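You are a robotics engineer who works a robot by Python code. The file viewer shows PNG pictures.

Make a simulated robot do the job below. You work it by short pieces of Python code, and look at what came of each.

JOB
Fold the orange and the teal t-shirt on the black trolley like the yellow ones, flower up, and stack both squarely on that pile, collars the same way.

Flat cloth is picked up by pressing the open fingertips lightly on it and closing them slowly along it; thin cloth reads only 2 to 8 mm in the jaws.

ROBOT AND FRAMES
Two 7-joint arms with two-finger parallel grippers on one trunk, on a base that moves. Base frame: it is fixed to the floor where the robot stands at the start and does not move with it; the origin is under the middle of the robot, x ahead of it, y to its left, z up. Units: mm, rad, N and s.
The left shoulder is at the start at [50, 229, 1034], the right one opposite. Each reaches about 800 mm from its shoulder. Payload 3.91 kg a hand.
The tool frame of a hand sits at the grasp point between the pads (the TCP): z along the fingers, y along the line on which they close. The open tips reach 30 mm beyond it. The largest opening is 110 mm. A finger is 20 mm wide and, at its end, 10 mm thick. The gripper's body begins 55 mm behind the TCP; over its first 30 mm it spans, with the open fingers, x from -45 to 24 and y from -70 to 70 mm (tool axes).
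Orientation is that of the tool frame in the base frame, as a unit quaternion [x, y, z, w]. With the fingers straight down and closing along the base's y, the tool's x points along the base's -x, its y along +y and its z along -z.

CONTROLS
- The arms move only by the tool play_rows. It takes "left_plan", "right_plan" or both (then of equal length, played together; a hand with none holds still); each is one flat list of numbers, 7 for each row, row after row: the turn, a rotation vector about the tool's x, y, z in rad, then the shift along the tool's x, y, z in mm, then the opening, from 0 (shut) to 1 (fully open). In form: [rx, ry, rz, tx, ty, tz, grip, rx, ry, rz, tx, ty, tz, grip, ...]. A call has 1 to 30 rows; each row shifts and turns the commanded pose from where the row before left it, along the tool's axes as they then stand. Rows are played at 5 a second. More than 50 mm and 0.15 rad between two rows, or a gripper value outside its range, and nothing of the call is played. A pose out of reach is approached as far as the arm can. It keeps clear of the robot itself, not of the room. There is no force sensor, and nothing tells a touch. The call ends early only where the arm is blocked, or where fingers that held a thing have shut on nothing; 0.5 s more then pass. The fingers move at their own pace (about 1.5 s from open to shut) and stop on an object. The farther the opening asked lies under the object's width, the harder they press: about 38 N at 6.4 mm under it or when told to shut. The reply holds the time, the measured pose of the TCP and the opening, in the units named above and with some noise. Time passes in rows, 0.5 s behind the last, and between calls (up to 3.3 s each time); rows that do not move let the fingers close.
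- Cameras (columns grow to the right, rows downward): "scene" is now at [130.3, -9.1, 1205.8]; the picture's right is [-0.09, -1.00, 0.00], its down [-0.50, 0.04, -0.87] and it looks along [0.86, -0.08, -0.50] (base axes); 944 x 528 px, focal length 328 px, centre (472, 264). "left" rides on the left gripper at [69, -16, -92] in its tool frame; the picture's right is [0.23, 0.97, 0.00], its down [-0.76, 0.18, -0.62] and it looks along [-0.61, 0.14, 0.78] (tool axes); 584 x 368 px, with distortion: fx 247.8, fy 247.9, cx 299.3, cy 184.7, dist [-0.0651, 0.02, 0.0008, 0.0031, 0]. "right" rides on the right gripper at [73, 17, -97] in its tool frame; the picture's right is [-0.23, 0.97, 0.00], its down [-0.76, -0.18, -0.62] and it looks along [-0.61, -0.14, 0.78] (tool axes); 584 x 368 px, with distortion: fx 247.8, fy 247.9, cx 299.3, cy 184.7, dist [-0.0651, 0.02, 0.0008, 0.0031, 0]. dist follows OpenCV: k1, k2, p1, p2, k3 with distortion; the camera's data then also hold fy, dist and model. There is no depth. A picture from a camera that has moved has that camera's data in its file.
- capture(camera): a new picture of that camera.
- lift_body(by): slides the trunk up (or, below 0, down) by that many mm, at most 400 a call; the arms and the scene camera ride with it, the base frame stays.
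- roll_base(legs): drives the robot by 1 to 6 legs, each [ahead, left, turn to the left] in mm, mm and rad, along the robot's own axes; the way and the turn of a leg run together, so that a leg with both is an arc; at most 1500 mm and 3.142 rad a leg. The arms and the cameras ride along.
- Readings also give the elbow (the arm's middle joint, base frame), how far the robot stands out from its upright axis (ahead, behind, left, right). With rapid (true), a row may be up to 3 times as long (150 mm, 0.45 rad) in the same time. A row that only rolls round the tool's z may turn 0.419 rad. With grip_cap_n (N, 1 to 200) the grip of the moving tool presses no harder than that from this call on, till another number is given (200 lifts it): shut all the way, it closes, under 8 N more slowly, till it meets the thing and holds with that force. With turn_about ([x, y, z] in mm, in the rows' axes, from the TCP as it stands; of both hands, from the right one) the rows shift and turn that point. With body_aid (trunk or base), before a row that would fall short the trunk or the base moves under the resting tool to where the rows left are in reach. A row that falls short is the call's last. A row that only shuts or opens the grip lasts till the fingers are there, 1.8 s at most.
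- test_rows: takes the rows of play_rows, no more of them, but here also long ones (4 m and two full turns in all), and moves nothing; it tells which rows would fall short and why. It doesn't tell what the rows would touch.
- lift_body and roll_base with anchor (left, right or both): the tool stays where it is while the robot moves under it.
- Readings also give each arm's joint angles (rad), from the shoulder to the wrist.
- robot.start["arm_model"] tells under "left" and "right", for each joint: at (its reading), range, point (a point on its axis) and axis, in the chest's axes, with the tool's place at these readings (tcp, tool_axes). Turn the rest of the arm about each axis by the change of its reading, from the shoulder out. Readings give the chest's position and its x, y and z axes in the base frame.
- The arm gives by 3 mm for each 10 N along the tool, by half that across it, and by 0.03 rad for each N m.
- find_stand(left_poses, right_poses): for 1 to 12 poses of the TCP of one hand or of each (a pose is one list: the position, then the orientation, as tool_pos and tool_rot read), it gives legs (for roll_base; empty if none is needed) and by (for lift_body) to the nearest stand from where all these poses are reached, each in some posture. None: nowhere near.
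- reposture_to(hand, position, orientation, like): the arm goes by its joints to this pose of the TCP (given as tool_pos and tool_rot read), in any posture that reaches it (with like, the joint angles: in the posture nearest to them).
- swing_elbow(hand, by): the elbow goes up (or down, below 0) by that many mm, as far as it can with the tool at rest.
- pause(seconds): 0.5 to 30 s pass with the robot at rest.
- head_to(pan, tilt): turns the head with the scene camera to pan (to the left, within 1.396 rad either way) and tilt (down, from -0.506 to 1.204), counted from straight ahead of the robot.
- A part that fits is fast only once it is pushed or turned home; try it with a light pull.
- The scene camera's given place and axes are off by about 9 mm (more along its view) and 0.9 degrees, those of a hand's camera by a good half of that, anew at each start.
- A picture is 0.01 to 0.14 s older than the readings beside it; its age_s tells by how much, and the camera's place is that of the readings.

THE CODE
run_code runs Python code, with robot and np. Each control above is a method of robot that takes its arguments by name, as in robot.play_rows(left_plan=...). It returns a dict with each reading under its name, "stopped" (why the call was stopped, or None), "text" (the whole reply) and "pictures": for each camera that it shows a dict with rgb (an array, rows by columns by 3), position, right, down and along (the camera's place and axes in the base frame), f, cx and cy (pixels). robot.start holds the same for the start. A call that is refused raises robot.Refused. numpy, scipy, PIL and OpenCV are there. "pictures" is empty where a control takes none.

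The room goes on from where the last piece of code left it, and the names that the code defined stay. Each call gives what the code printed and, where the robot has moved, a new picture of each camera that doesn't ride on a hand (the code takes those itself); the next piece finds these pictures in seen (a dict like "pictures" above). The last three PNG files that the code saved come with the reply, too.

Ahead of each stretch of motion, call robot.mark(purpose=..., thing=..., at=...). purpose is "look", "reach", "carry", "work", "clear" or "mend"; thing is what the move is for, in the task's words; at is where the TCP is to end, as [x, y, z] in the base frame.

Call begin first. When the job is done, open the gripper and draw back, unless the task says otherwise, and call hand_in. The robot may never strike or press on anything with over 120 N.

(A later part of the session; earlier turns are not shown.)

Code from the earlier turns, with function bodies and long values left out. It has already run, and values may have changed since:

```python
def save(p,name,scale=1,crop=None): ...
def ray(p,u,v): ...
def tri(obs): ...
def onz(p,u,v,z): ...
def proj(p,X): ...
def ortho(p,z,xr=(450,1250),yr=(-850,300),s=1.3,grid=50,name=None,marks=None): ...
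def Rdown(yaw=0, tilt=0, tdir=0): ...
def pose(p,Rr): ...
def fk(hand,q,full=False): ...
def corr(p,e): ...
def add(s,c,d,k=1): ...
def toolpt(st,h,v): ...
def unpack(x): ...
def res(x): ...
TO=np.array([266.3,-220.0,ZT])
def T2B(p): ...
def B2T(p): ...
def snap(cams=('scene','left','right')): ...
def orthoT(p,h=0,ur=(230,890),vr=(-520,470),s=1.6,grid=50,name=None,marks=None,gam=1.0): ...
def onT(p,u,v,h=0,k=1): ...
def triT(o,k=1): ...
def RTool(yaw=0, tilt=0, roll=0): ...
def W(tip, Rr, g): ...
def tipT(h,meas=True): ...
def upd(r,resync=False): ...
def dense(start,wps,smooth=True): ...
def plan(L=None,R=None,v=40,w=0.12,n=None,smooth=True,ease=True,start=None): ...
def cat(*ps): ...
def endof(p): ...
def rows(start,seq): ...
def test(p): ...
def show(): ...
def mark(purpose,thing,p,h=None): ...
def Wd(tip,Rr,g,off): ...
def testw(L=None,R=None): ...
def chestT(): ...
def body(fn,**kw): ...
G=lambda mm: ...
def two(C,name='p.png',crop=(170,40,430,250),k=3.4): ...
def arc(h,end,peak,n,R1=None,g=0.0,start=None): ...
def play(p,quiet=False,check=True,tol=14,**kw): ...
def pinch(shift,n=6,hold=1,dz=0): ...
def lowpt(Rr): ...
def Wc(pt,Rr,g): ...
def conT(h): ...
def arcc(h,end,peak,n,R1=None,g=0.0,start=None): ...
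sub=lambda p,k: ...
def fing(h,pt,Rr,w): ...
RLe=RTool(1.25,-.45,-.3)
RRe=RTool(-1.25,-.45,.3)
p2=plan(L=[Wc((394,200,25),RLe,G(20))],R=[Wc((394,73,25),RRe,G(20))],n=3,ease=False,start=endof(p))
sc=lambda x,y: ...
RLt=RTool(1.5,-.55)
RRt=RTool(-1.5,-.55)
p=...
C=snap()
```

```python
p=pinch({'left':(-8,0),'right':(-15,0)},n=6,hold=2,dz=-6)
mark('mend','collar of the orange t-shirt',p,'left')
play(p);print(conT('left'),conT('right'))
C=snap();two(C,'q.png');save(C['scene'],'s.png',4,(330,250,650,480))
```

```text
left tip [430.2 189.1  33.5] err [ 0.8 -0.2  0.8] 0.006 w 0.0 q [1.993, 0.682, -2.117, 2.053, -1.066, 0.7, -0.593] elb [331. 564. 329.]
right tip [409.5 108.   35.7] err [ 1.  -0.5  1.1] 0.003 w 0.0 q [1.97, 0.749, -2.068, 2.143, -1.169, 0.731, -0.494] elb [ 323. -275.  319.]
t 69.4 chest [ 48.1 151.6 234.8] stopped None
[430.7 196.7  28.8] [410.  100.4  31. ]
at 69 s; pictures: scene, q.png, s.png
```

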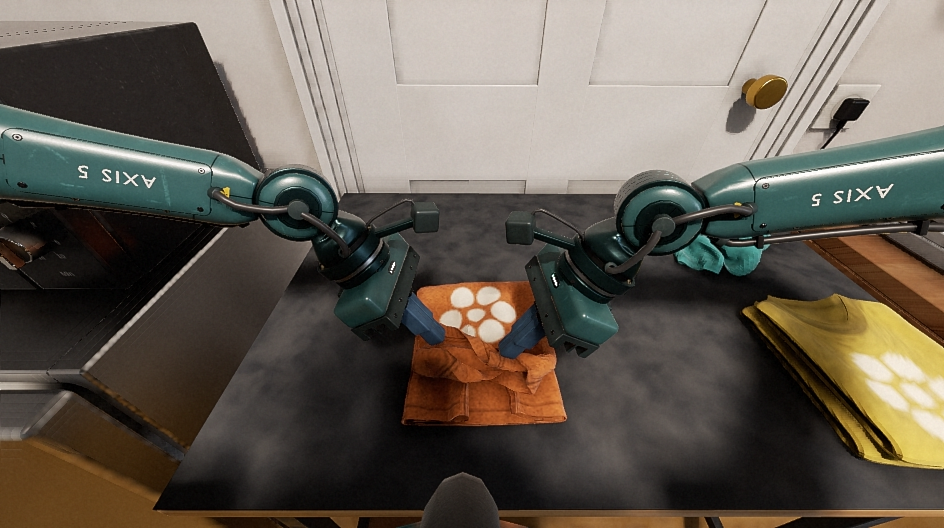

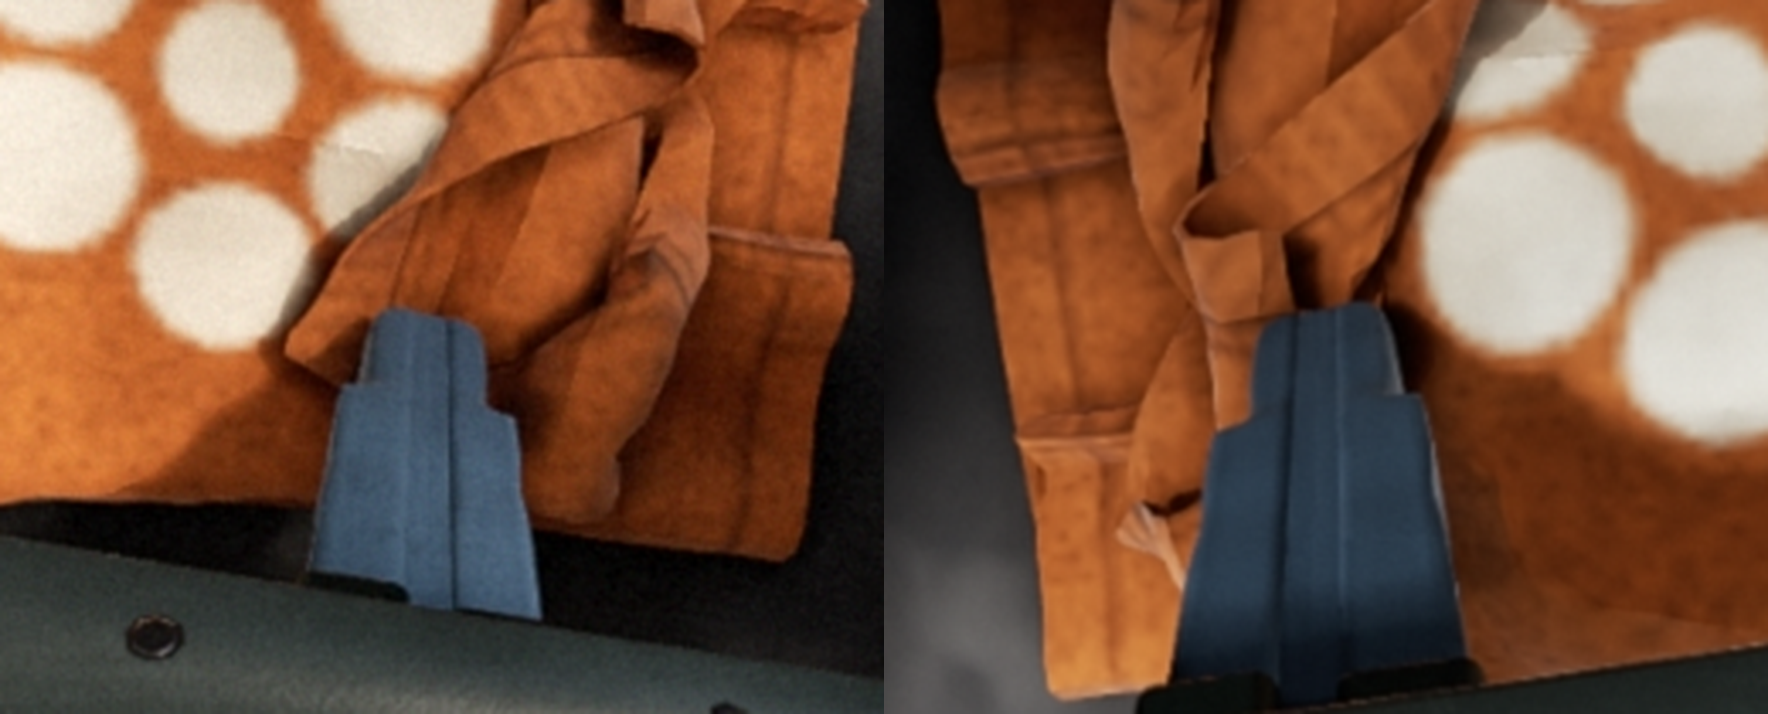

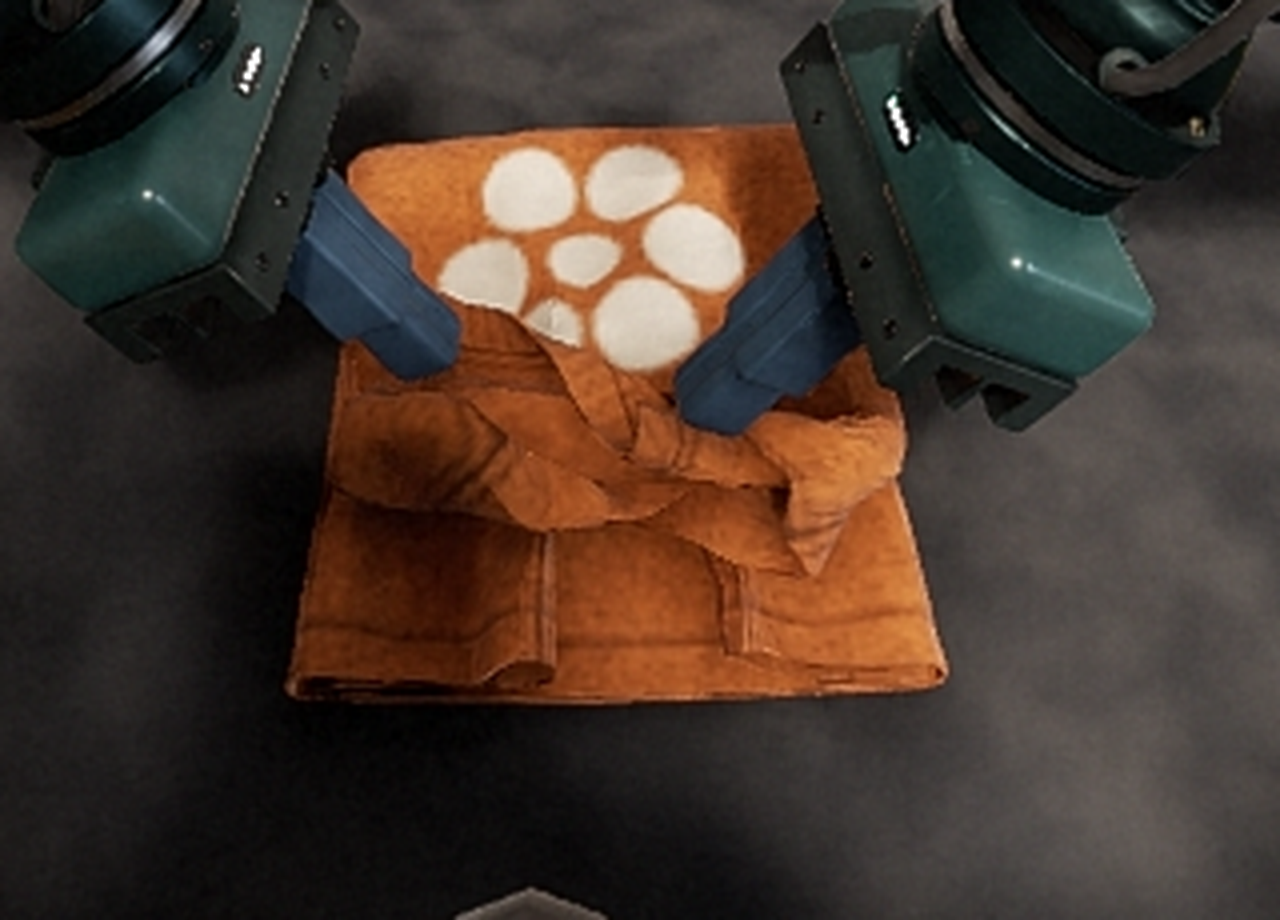

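```python
p1=plan(L=[Wc((436,196,33),RLt,G(40))],R=[Wc((417,96,34),RRt,G(24))],n=4,ease=False)
p2=plan(L=[Wc((435,196,21),RLt,G(40)),Wc((385,197,19),RLt,G(30))],R=[Wc((416,95,22),RRt,G(24)),Wc((378,93,20),RRt,G(24))],v=13,smooth=5,start=endof(p1))
p=cat(p1,p2)
mark('mend','collar of the orange t-shirt',p,'left')
play(p);print(conT('left'),conT('right'))
C=snap();two(C,'q.png');save(C['scene'],'s.png',4,(330,250,650,480))
```

```text
left tip [385.2 189.   24.7] err [ 0.8 -0.2  0.9] 0.006 w 28.9 q [2.046, 0.7, -2.182, 2.222, -1.199, 0.606, -0.422] elb [323. 568. 337.]
right tip [378.2 100.2  26.7] err [ 0.7 -0.5  2. ] 0.002 w 24.3 q [2.009, 0.787, -2.133, 2.265, -1.262, 0.674, -0.401] elb [ 312. -285.  322.]
t 71.9 chest [ 48.  151.6 234.4] stopped None
[385.7 196.6  20. ] [378.8  92.5  22. ]
at 74 s; pictures: scene, q.png, s.png
```

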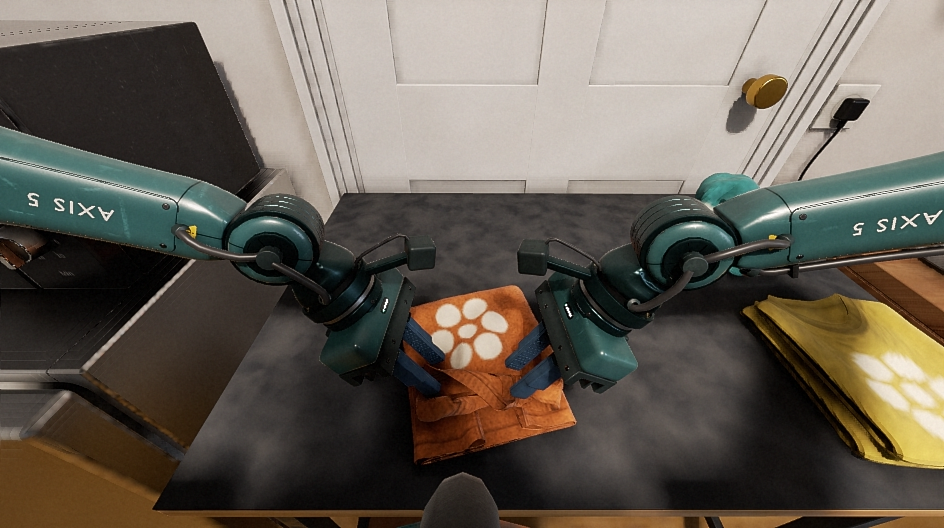

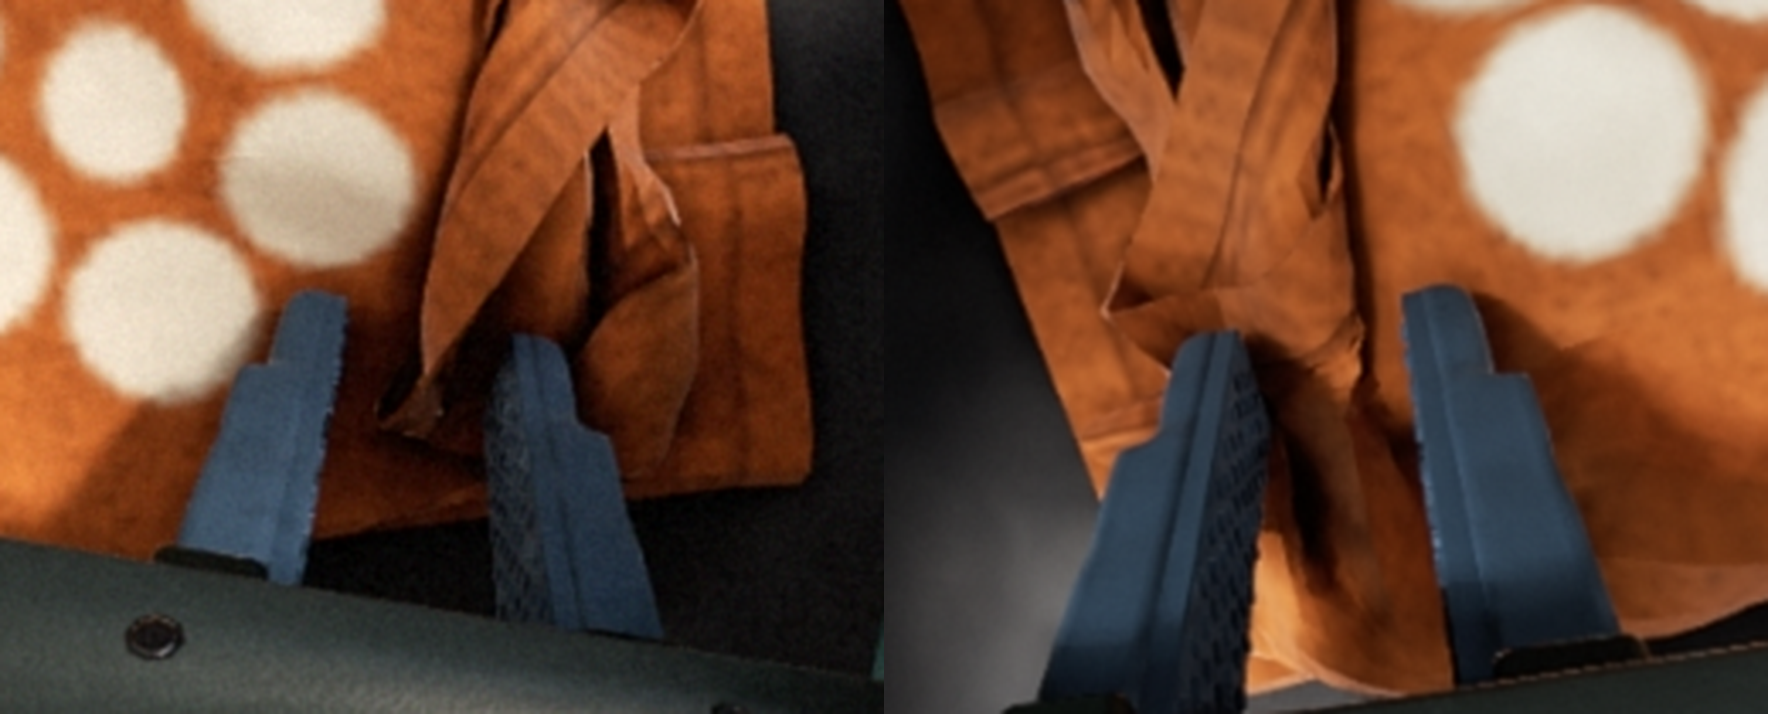

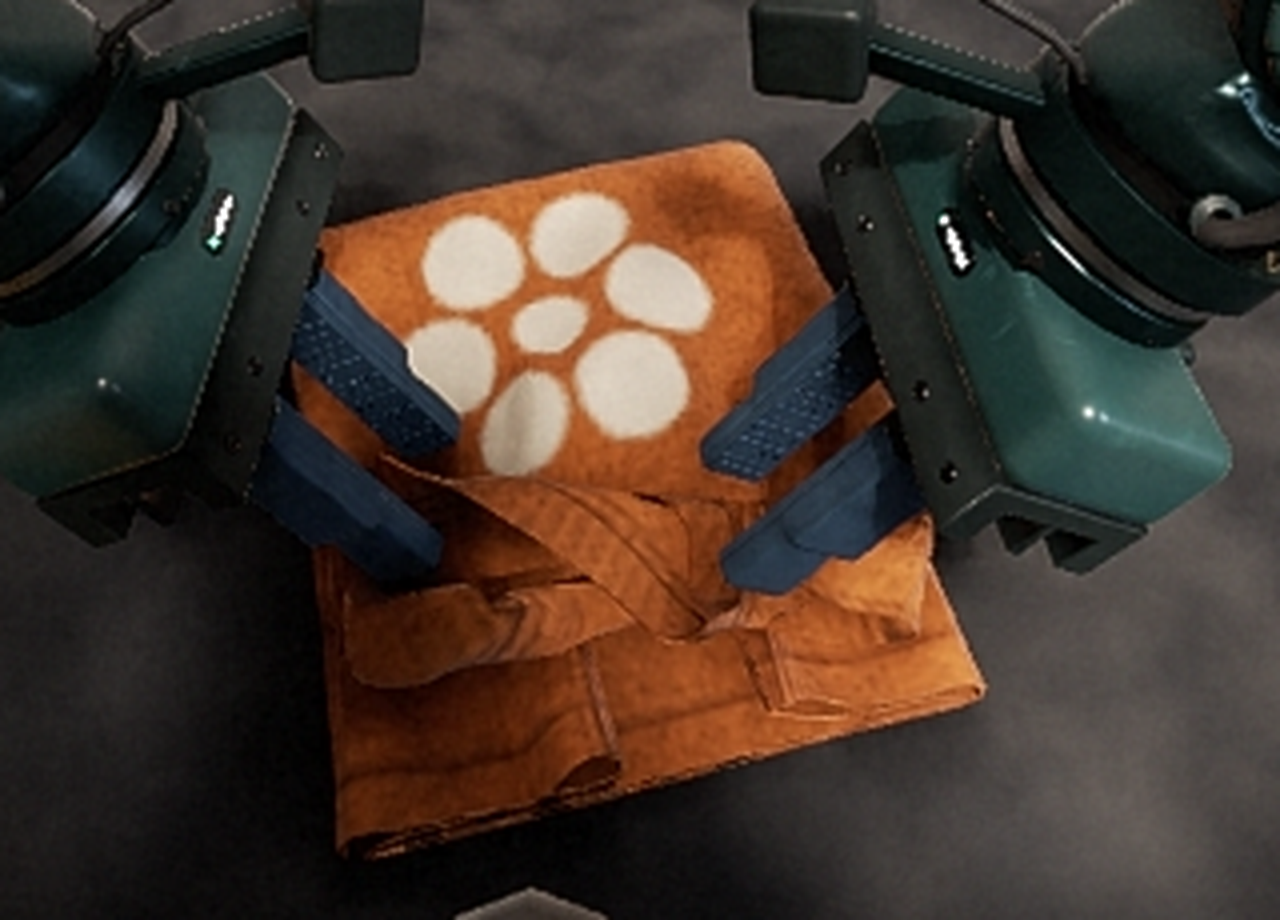

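```python
RL2=RTool(1.5,-.55,-.25)
seqL=[Wc((384,196.5,21),RTool(1.5,-.55,-.12),G(29)),Wc((382,196.5,22.5),RL2,G(26))]+[Wc((382-11*(i+1)/5,196.5,22.5-3.5*(i+1)/5),RL2,G(26)*(1-(i+1)/5)) for i in range(5)]+[Wc((371,196.5,19.2),RL2,0),Wc((371,196.5,19.4),RL2,0)]
p={'left':seqL,'right':plan(R=[Wc((376,90,48),RRt,G(26)),Wc((358,96,52),RRt,G(34))],n=len(seqL))['right']}
mark('mend','collar of the orange t-shirt',p,'left')
play(p);print(conT('left'),conT('right'))
C=snap();two(C,'q.png');save(C['scene'],'s.png',4,(330,250,650,480))
```

```text
left tip [370.6 188.5  25.3] err [ 0.1 -0.2  1.1] 0.004 w 2.3 q [2.073, 0.716, -2.215, 2.461, -1.988, 0.585, 0.346] elb [317. 572. 343.]
right tip [358.6 103.4  57.9] err [ 1.3 -0.2  1.2] 0.006 w 33.8 q [2.089, 0.806, -2.089, 2.33, -1.196, 0.716, -0.354] elb [ 301. -288.  339.]
t 76.7 chest [ 48.  151.7 235.2] stopped None
[371.1 196.2  20.5] [359.1  95.7  53.2]
at 77 s; pictures: scene, q.png, s.png
```

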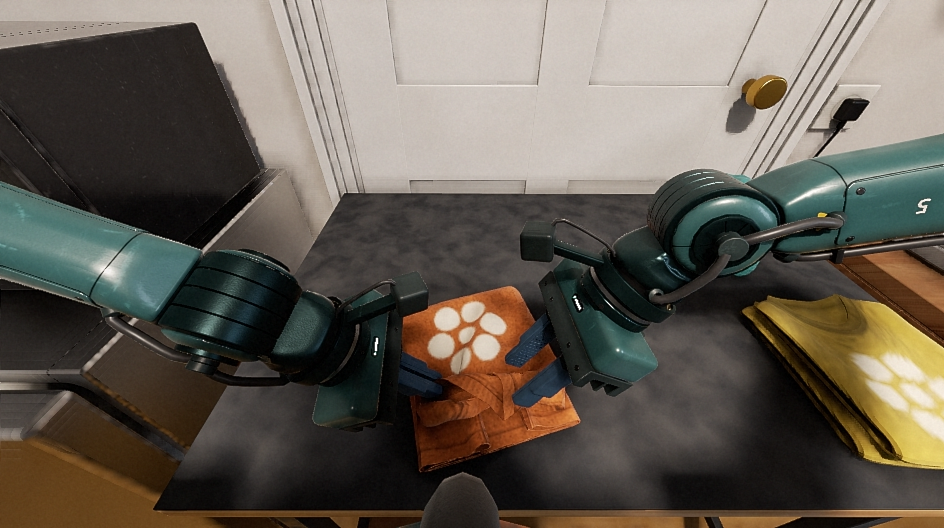

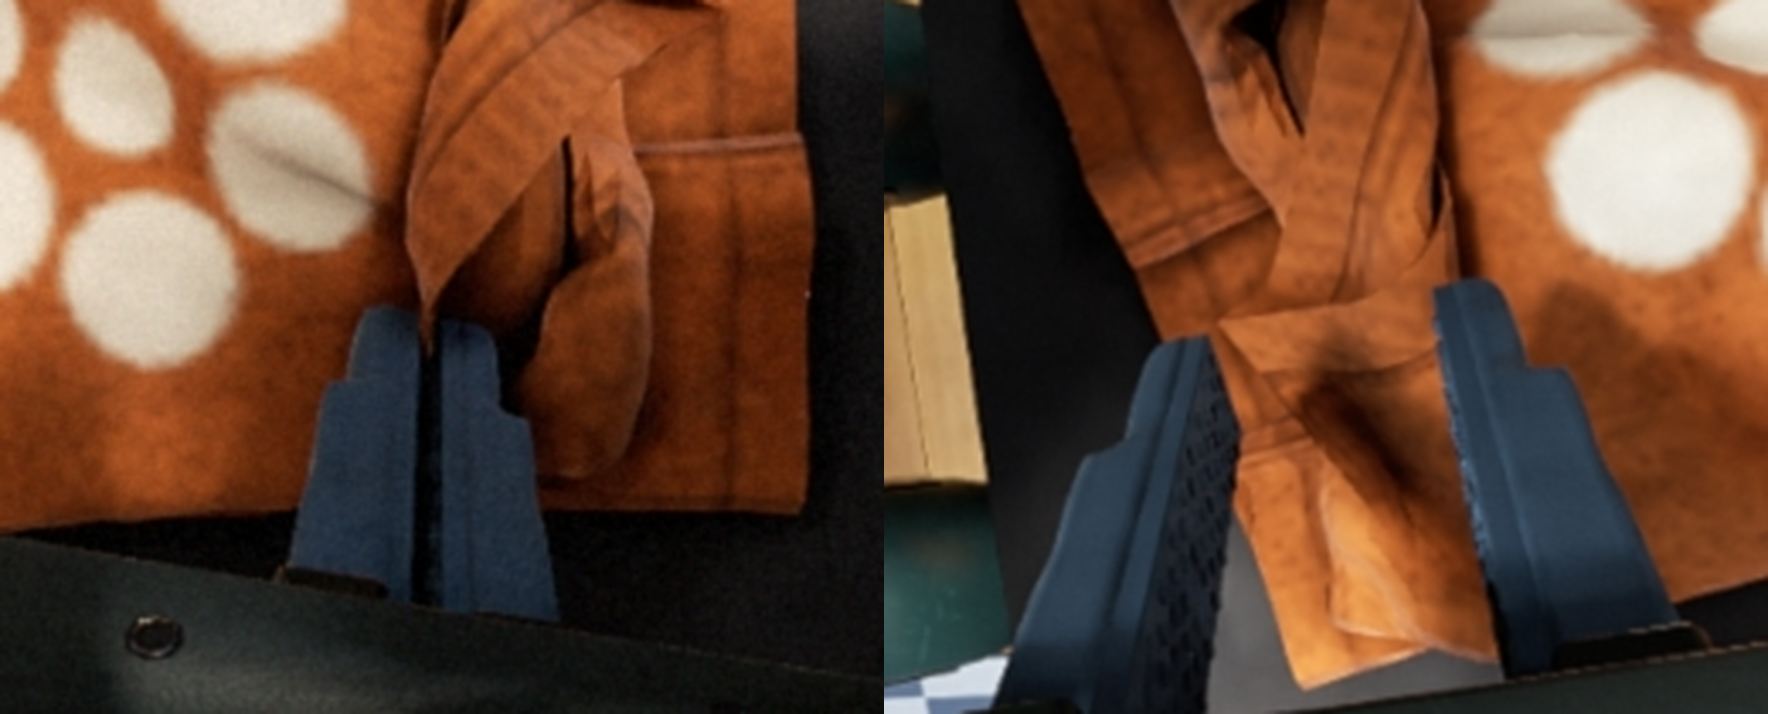

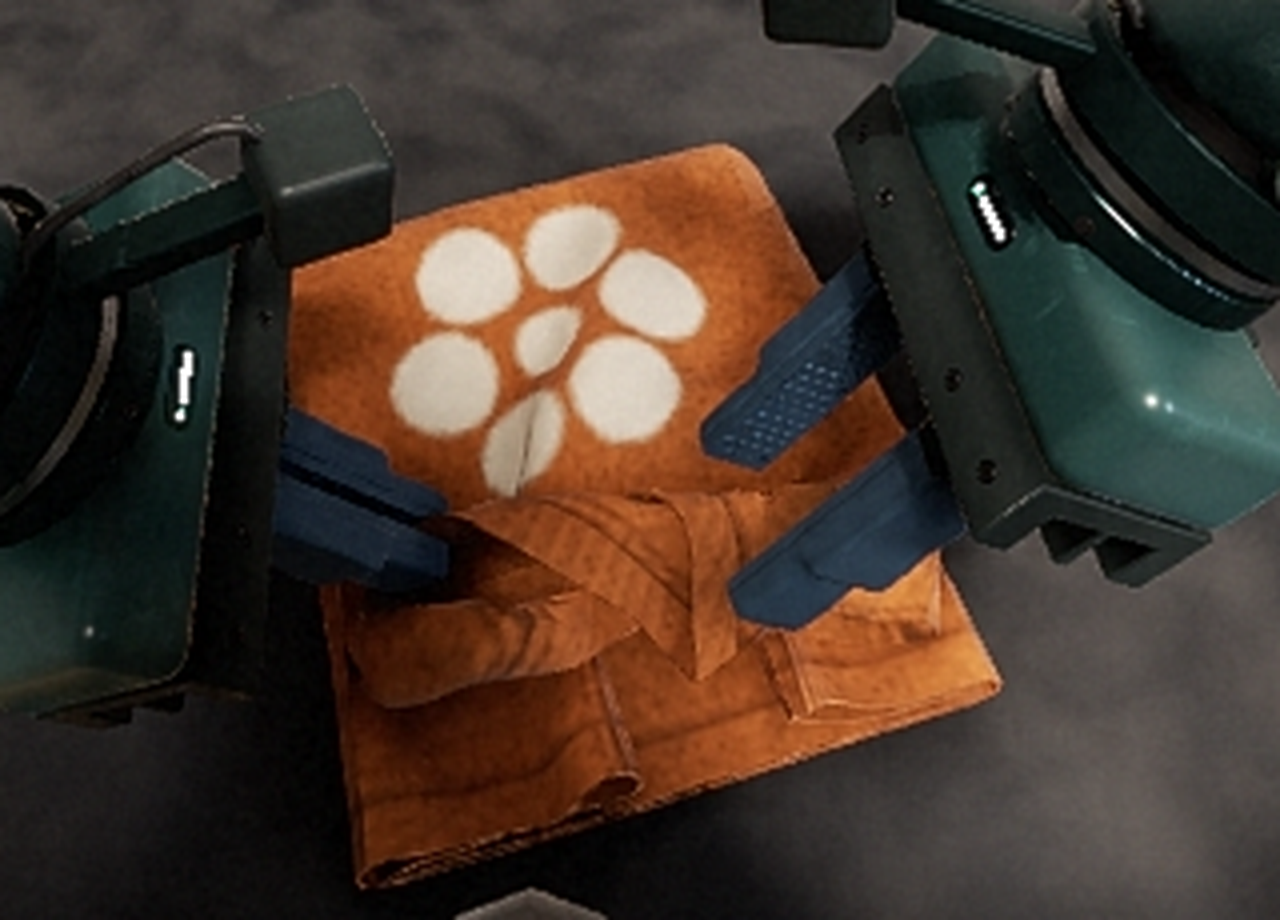

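```python
show()
sc=lambda x,y:(C['scene'],330+x/4,250+y/4)
rc=lambda x,y:(C['right'],(x-884)/3.4+170,y/3.4+40)
lc=lambda x,y:(C['left'],x/3.4+170,y/3.4+40)
print('R tip',triT([rc(1218,320),sc(695,680)]))
print('R shoulder corner',triT([rc(1337,630),sc(938,633)]))
print('hem R',triT([rc(1300,688),sc(1000,690)]),'hem L',triT([lc(803,514),sc(358,886)]))
print('fold R',onT(*sc(735,145),12))
save(C['right'],'r.png',2);save(C['left'],'l.png',2)
orthoT(C['scene'],14,ur=(260,580),vr=(0,290),s=3,name='o.png')
```

```text
left tip [370.6 188.5  25.3] err [ 0.1 -0.2  1.1] 0.004 w 2.3 q [2.073, 0.716, -2.215, 2.461, -1.988, 0.585, 0.346] elb [317. 572. 343.]
right tip [358.6 103.4  57.9] err [ 1.3 -0.2  1.2] 0.006 w 33.8 q [2.089, 0.806, -2.089, 2.33, -1.196, 0.716, -0.354] elb [ 301. -288.  339.]
t 76.7 chest [ 48.  151.7 235.2] stopped None
R tip (array([333.7, 114.9,  22. ]), [0.5, 0.5])
R shoulder corner (array([350. ,  45.9,  14.6]), [0.8, 0.8])
hem R (array([338.4,  29.8,   6. ]), [0.8, 0.8]) hem L (array([290.9, 199.2,   7.2]), [0.7, 0.7])
fold R [544.1  83.1  12. ]
at 77 s; pictures: r.png, l.png, o.png
```

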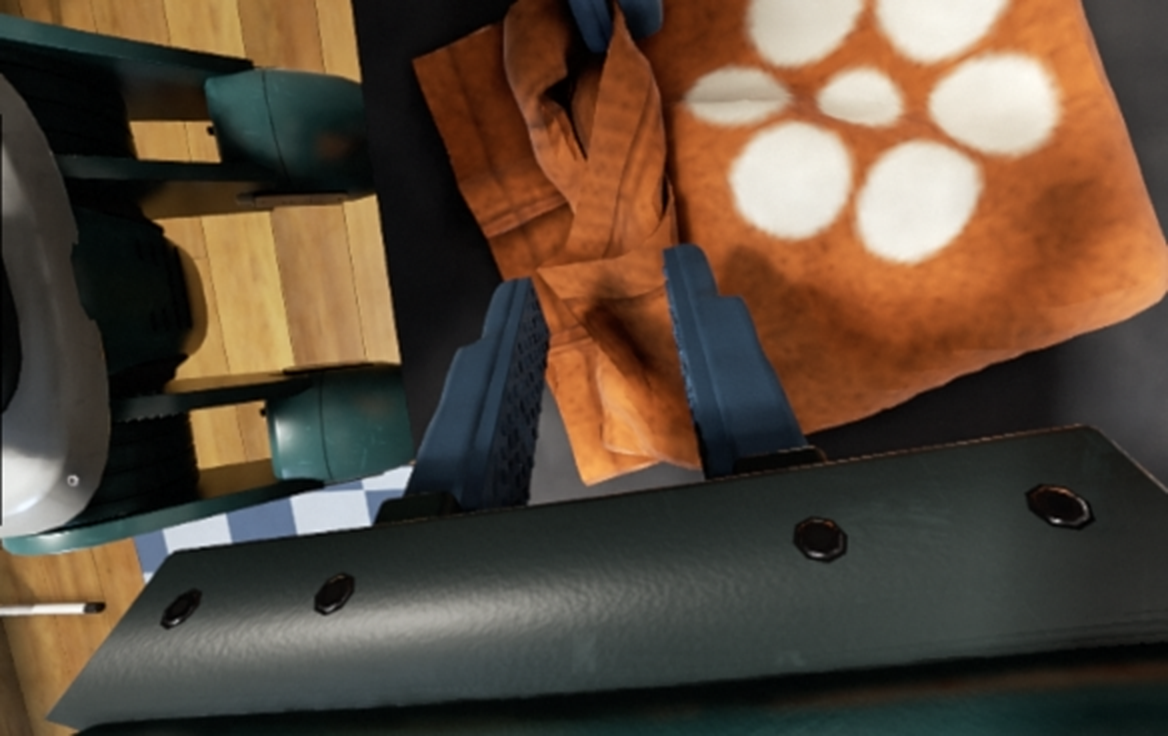

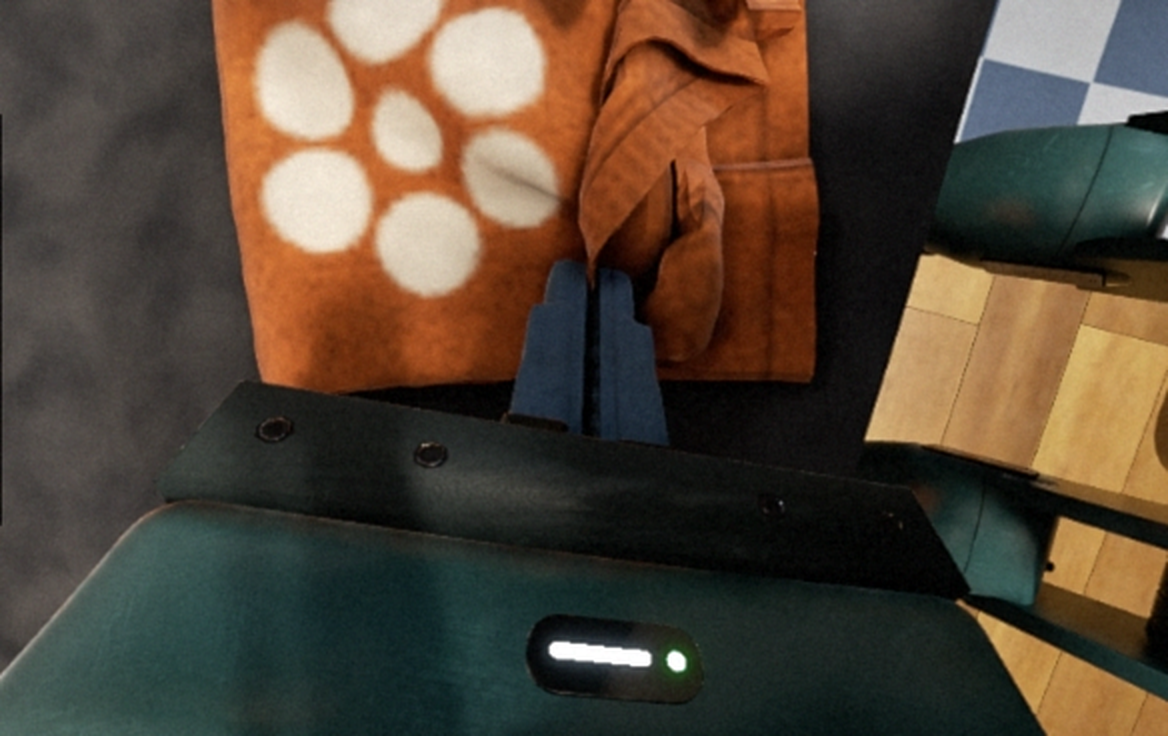

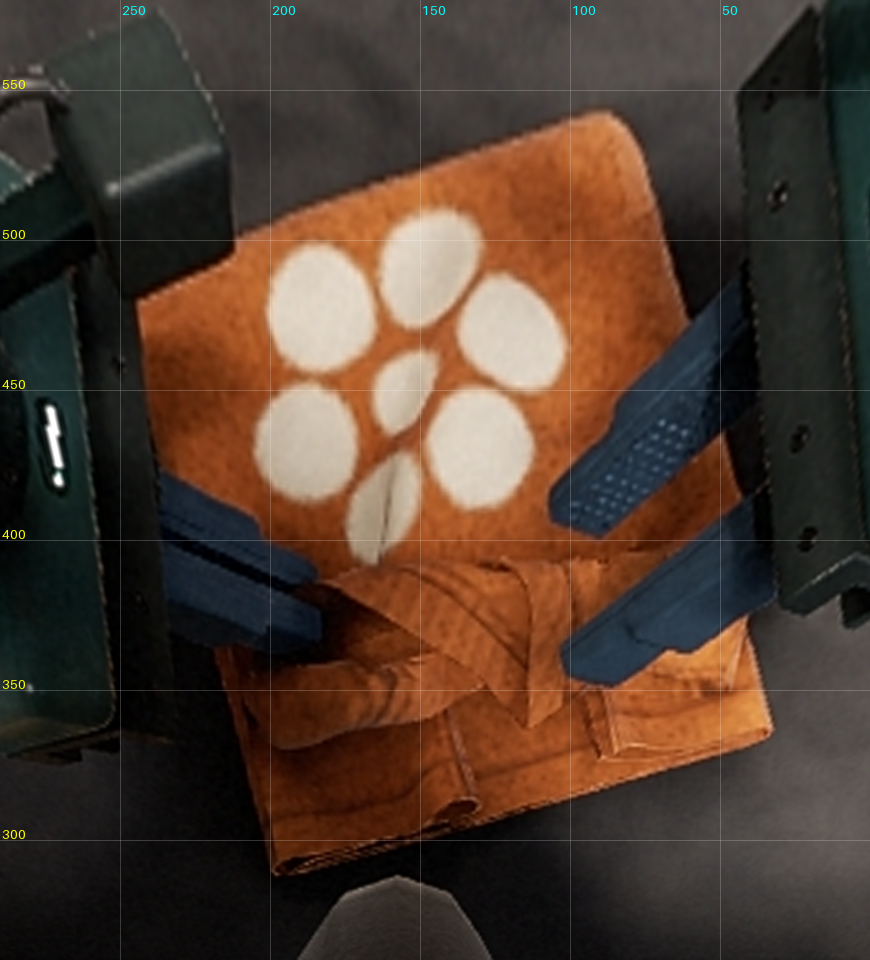

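```python
RR2=RTool(-1.4,-.55)
p=plan(R=[Wc((338,106,40),RR2,G(40)),Wc((335,107,14),RR2,G(40))],v=13,smooth=6)
mark('mend','collar of the orange t-shirt',p,'right')
play(p);print(conT('right'))
C=snap(['right']);a=C['right']
p=pinch({'right':(14,2)},n=6,hold=2)
play(p);print(conT('right'))
C=snap();two({'left':a,'right':C['right']},'q.png');save(C['scene'],'s.png',4,(330,250,650,480))
```

```text
left tip [370.6 188.4  25.3] err [ 0.2 -0.3  1.2] 0.006 w 2.3 q [2.079, 0.716, -2.213, 2.463, -1.981, 0.585, 0.342] elb [317. 572. 343.]
right tip [334.4 114.2  20.5] err [ 0.8 -0.3  1.8] 0.006 w 39.9 q [2.023, 0.731, -2.155, 2.36, -1.311, 0.623, -0.353] elb [ 321. -271.  330.]
t 78.8 chest [ 47.9 151.7 234.2] stopped None
[335.6 106.6  15.8]
left tip [370.7 188.5  25.3] err [ 0.2 -0.2  1.1] 0.004 w 2.3 q [2.079, 0.716, -2.213, 2.463, -1.981, 0.585, 0.342] elb [317. 572. 343.]
right tip [349.4 116.2  20.9] err [ 1.9 -0.2  1.3] 0.008 w 0.0 q [1.997, 0.724, -2.128, 2.304, -1.262, 0.651, -0.421] elb [ 324. -270.  325.]
t 81.6 chest [ 47.9 151.7 234.2] stopped None
[350.7 108.7  16.2]
at 83 s; pictures: scene, q.png, s.png
```

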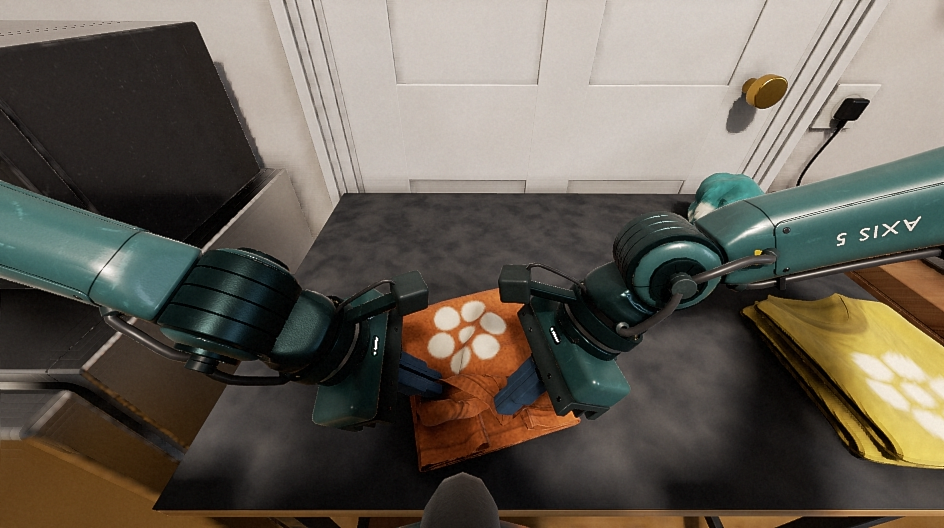

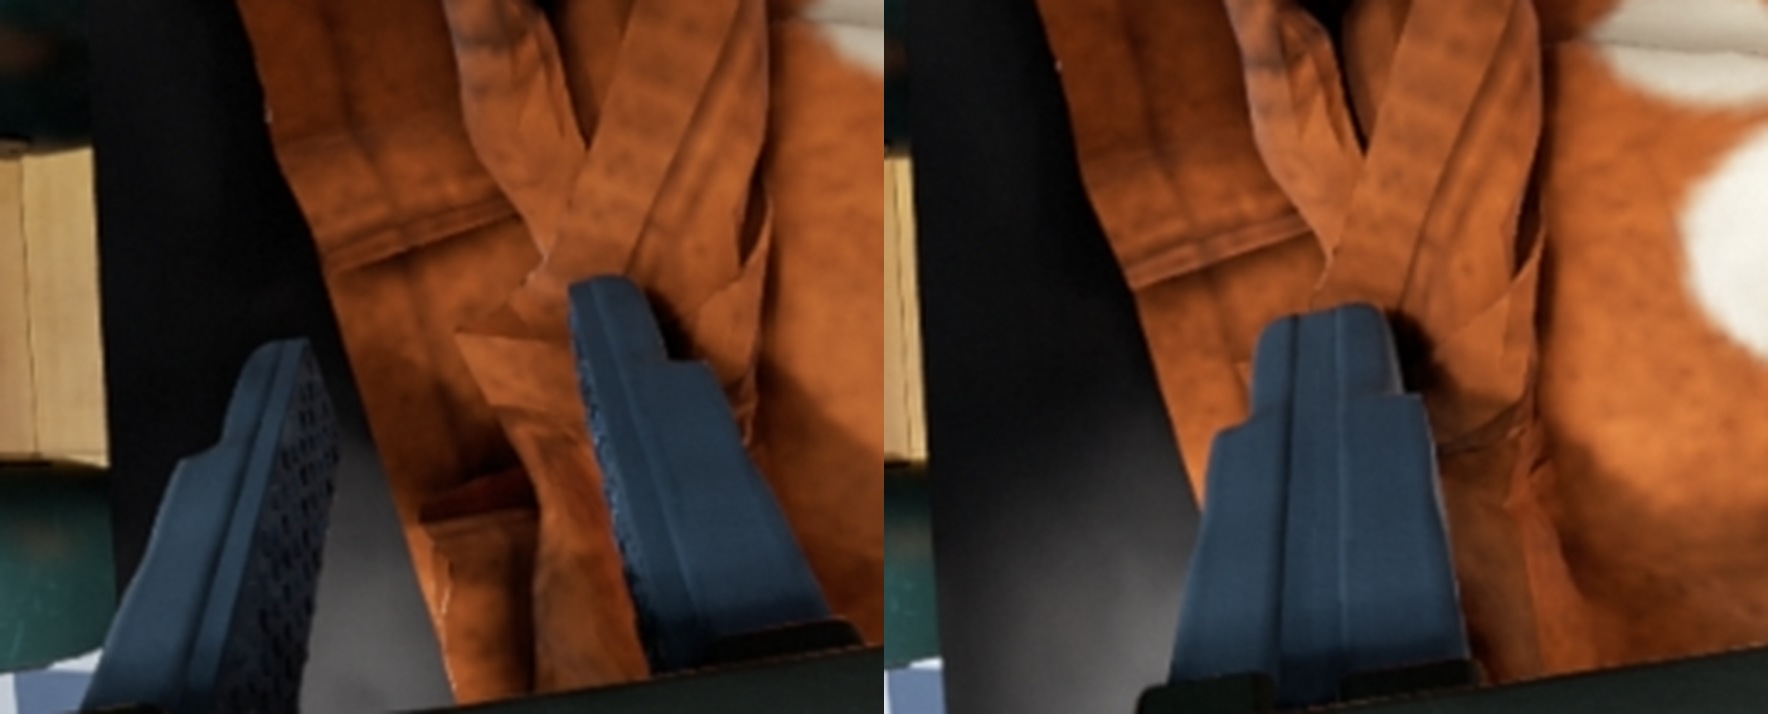

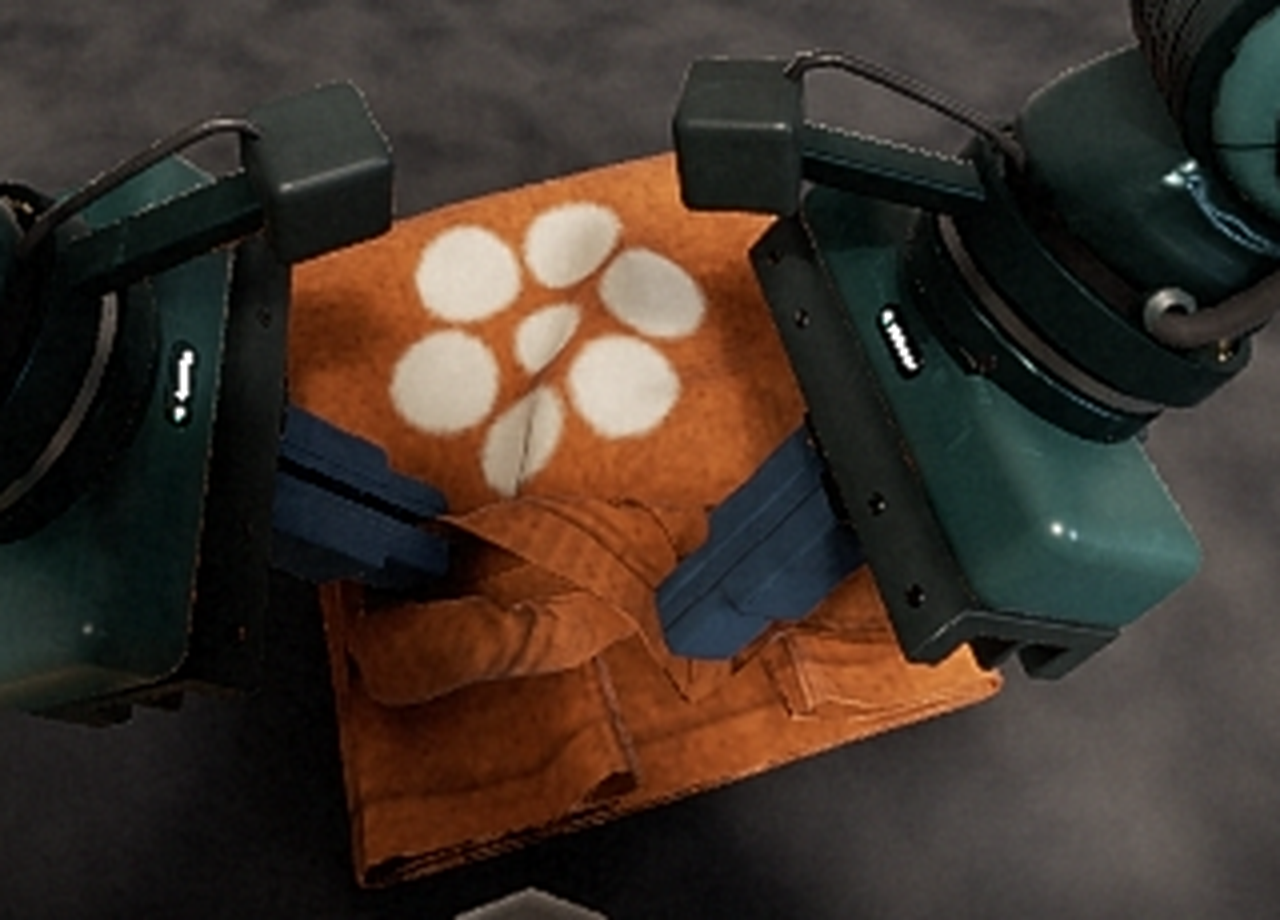

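```python
p=plan(R=[Wc((350,100,45),RR2,G(20)),Wc((345,45,75),RTool(-1.3,-.6),G(44))],L=[Wc((370,196,45),RL2,0),Wc((328,184,112),RTool(1.7,-.55,-.2),0)],v=22)
mark('mend','collar of the orange t-shirt',p,'left')
play(p);print(conT('left'),conT('right'))
C=snap();save(C['right'],'r.png',2);save(C['left'],'l.png',2);save(C['scene'],'s.png',4,(330,250,650,480))
```

```text
Traceback (most recent call last):
  File "code44", line 4, in <module>
    play(p);print(conT('left'),conT('right'))
    ~~~~^^^
  File "code20", line 9, in play
    if 'fall short' in t: raise RuntimeError('not played (from row %d): '%i+t)
                          ^^^^^^^^^^^^^^^^^^^^^^^^^^^^^^^^^^^^^^^^^^^^^^^^^^^^
RuntimeError: not played (from row 0): left hand would fall short: row 4, 5, 6 (row 4: joint 4 at its end (1 is at the shoulder); short by 9.0 mm and 0.017 rad; the last pose is in reach with the trunk moved by -50.0 mm; with body_aid the robot looks for a place from which the rows are in reach)
at 84 s; pictures: scene
```

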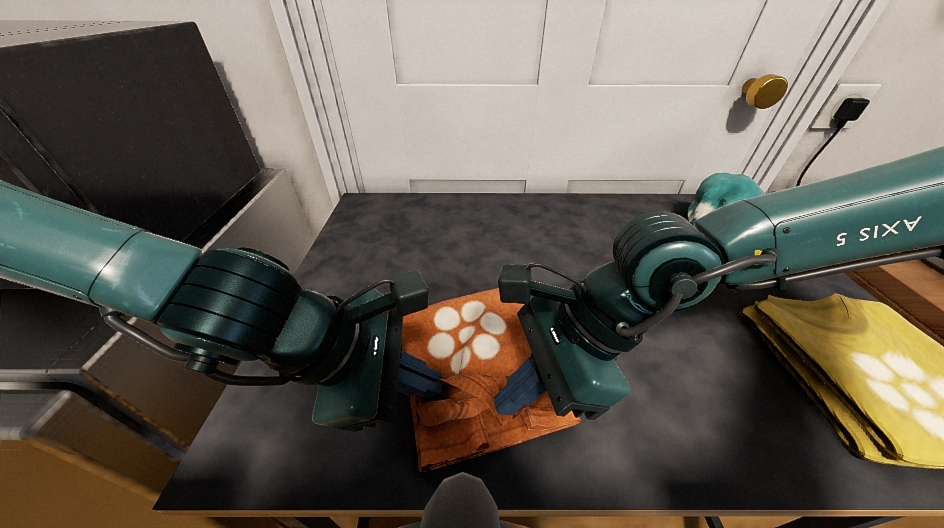

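```python
p=plan(R=[Wc((350,100,45),RR2,G(20)),Wc((345,45,75),RTool(-1.3,-.5),G(44))],L=[Wc((370,196,45),RTool(1.5,-.52,-.15),0),Wc((328,184,112),RTool(1.55,-.45,.05),0)],v=22)
mark('mend','collar of the orange t-shirt',p,'left')
play(p);print(conT('left'),conT('right'))
C=snap();save(C['right'],'r.png',2);save(C['left'],'l.png',2);save(C['scene'],'s.png',4,(330,250,650,480))
```

```text
left tip [328.1 176.7 116.1] err [0.3 0.9 0.1] 0.004 w 2.3 q [2.241, 0.681, -1.932, 2.328, -1.004, 0.857, -0.175] elb [300. 562. 385.]
right tip [344.3  53.2  81.1] err [1.5 0.7 1.8] 0.007 w 44.1 q [2.114, 0.977, -2.012, 2.323, -1.014, 0.99, -0.702] elb [ 264. -324.  324.]
t 87.6 chest [ 48.  151.8 234. ] stopped None
[328.3 184.8 112.1] [346.4  45.6  76.8]
at 88 s; pictures: scene, r.png, l.png, s.png
```

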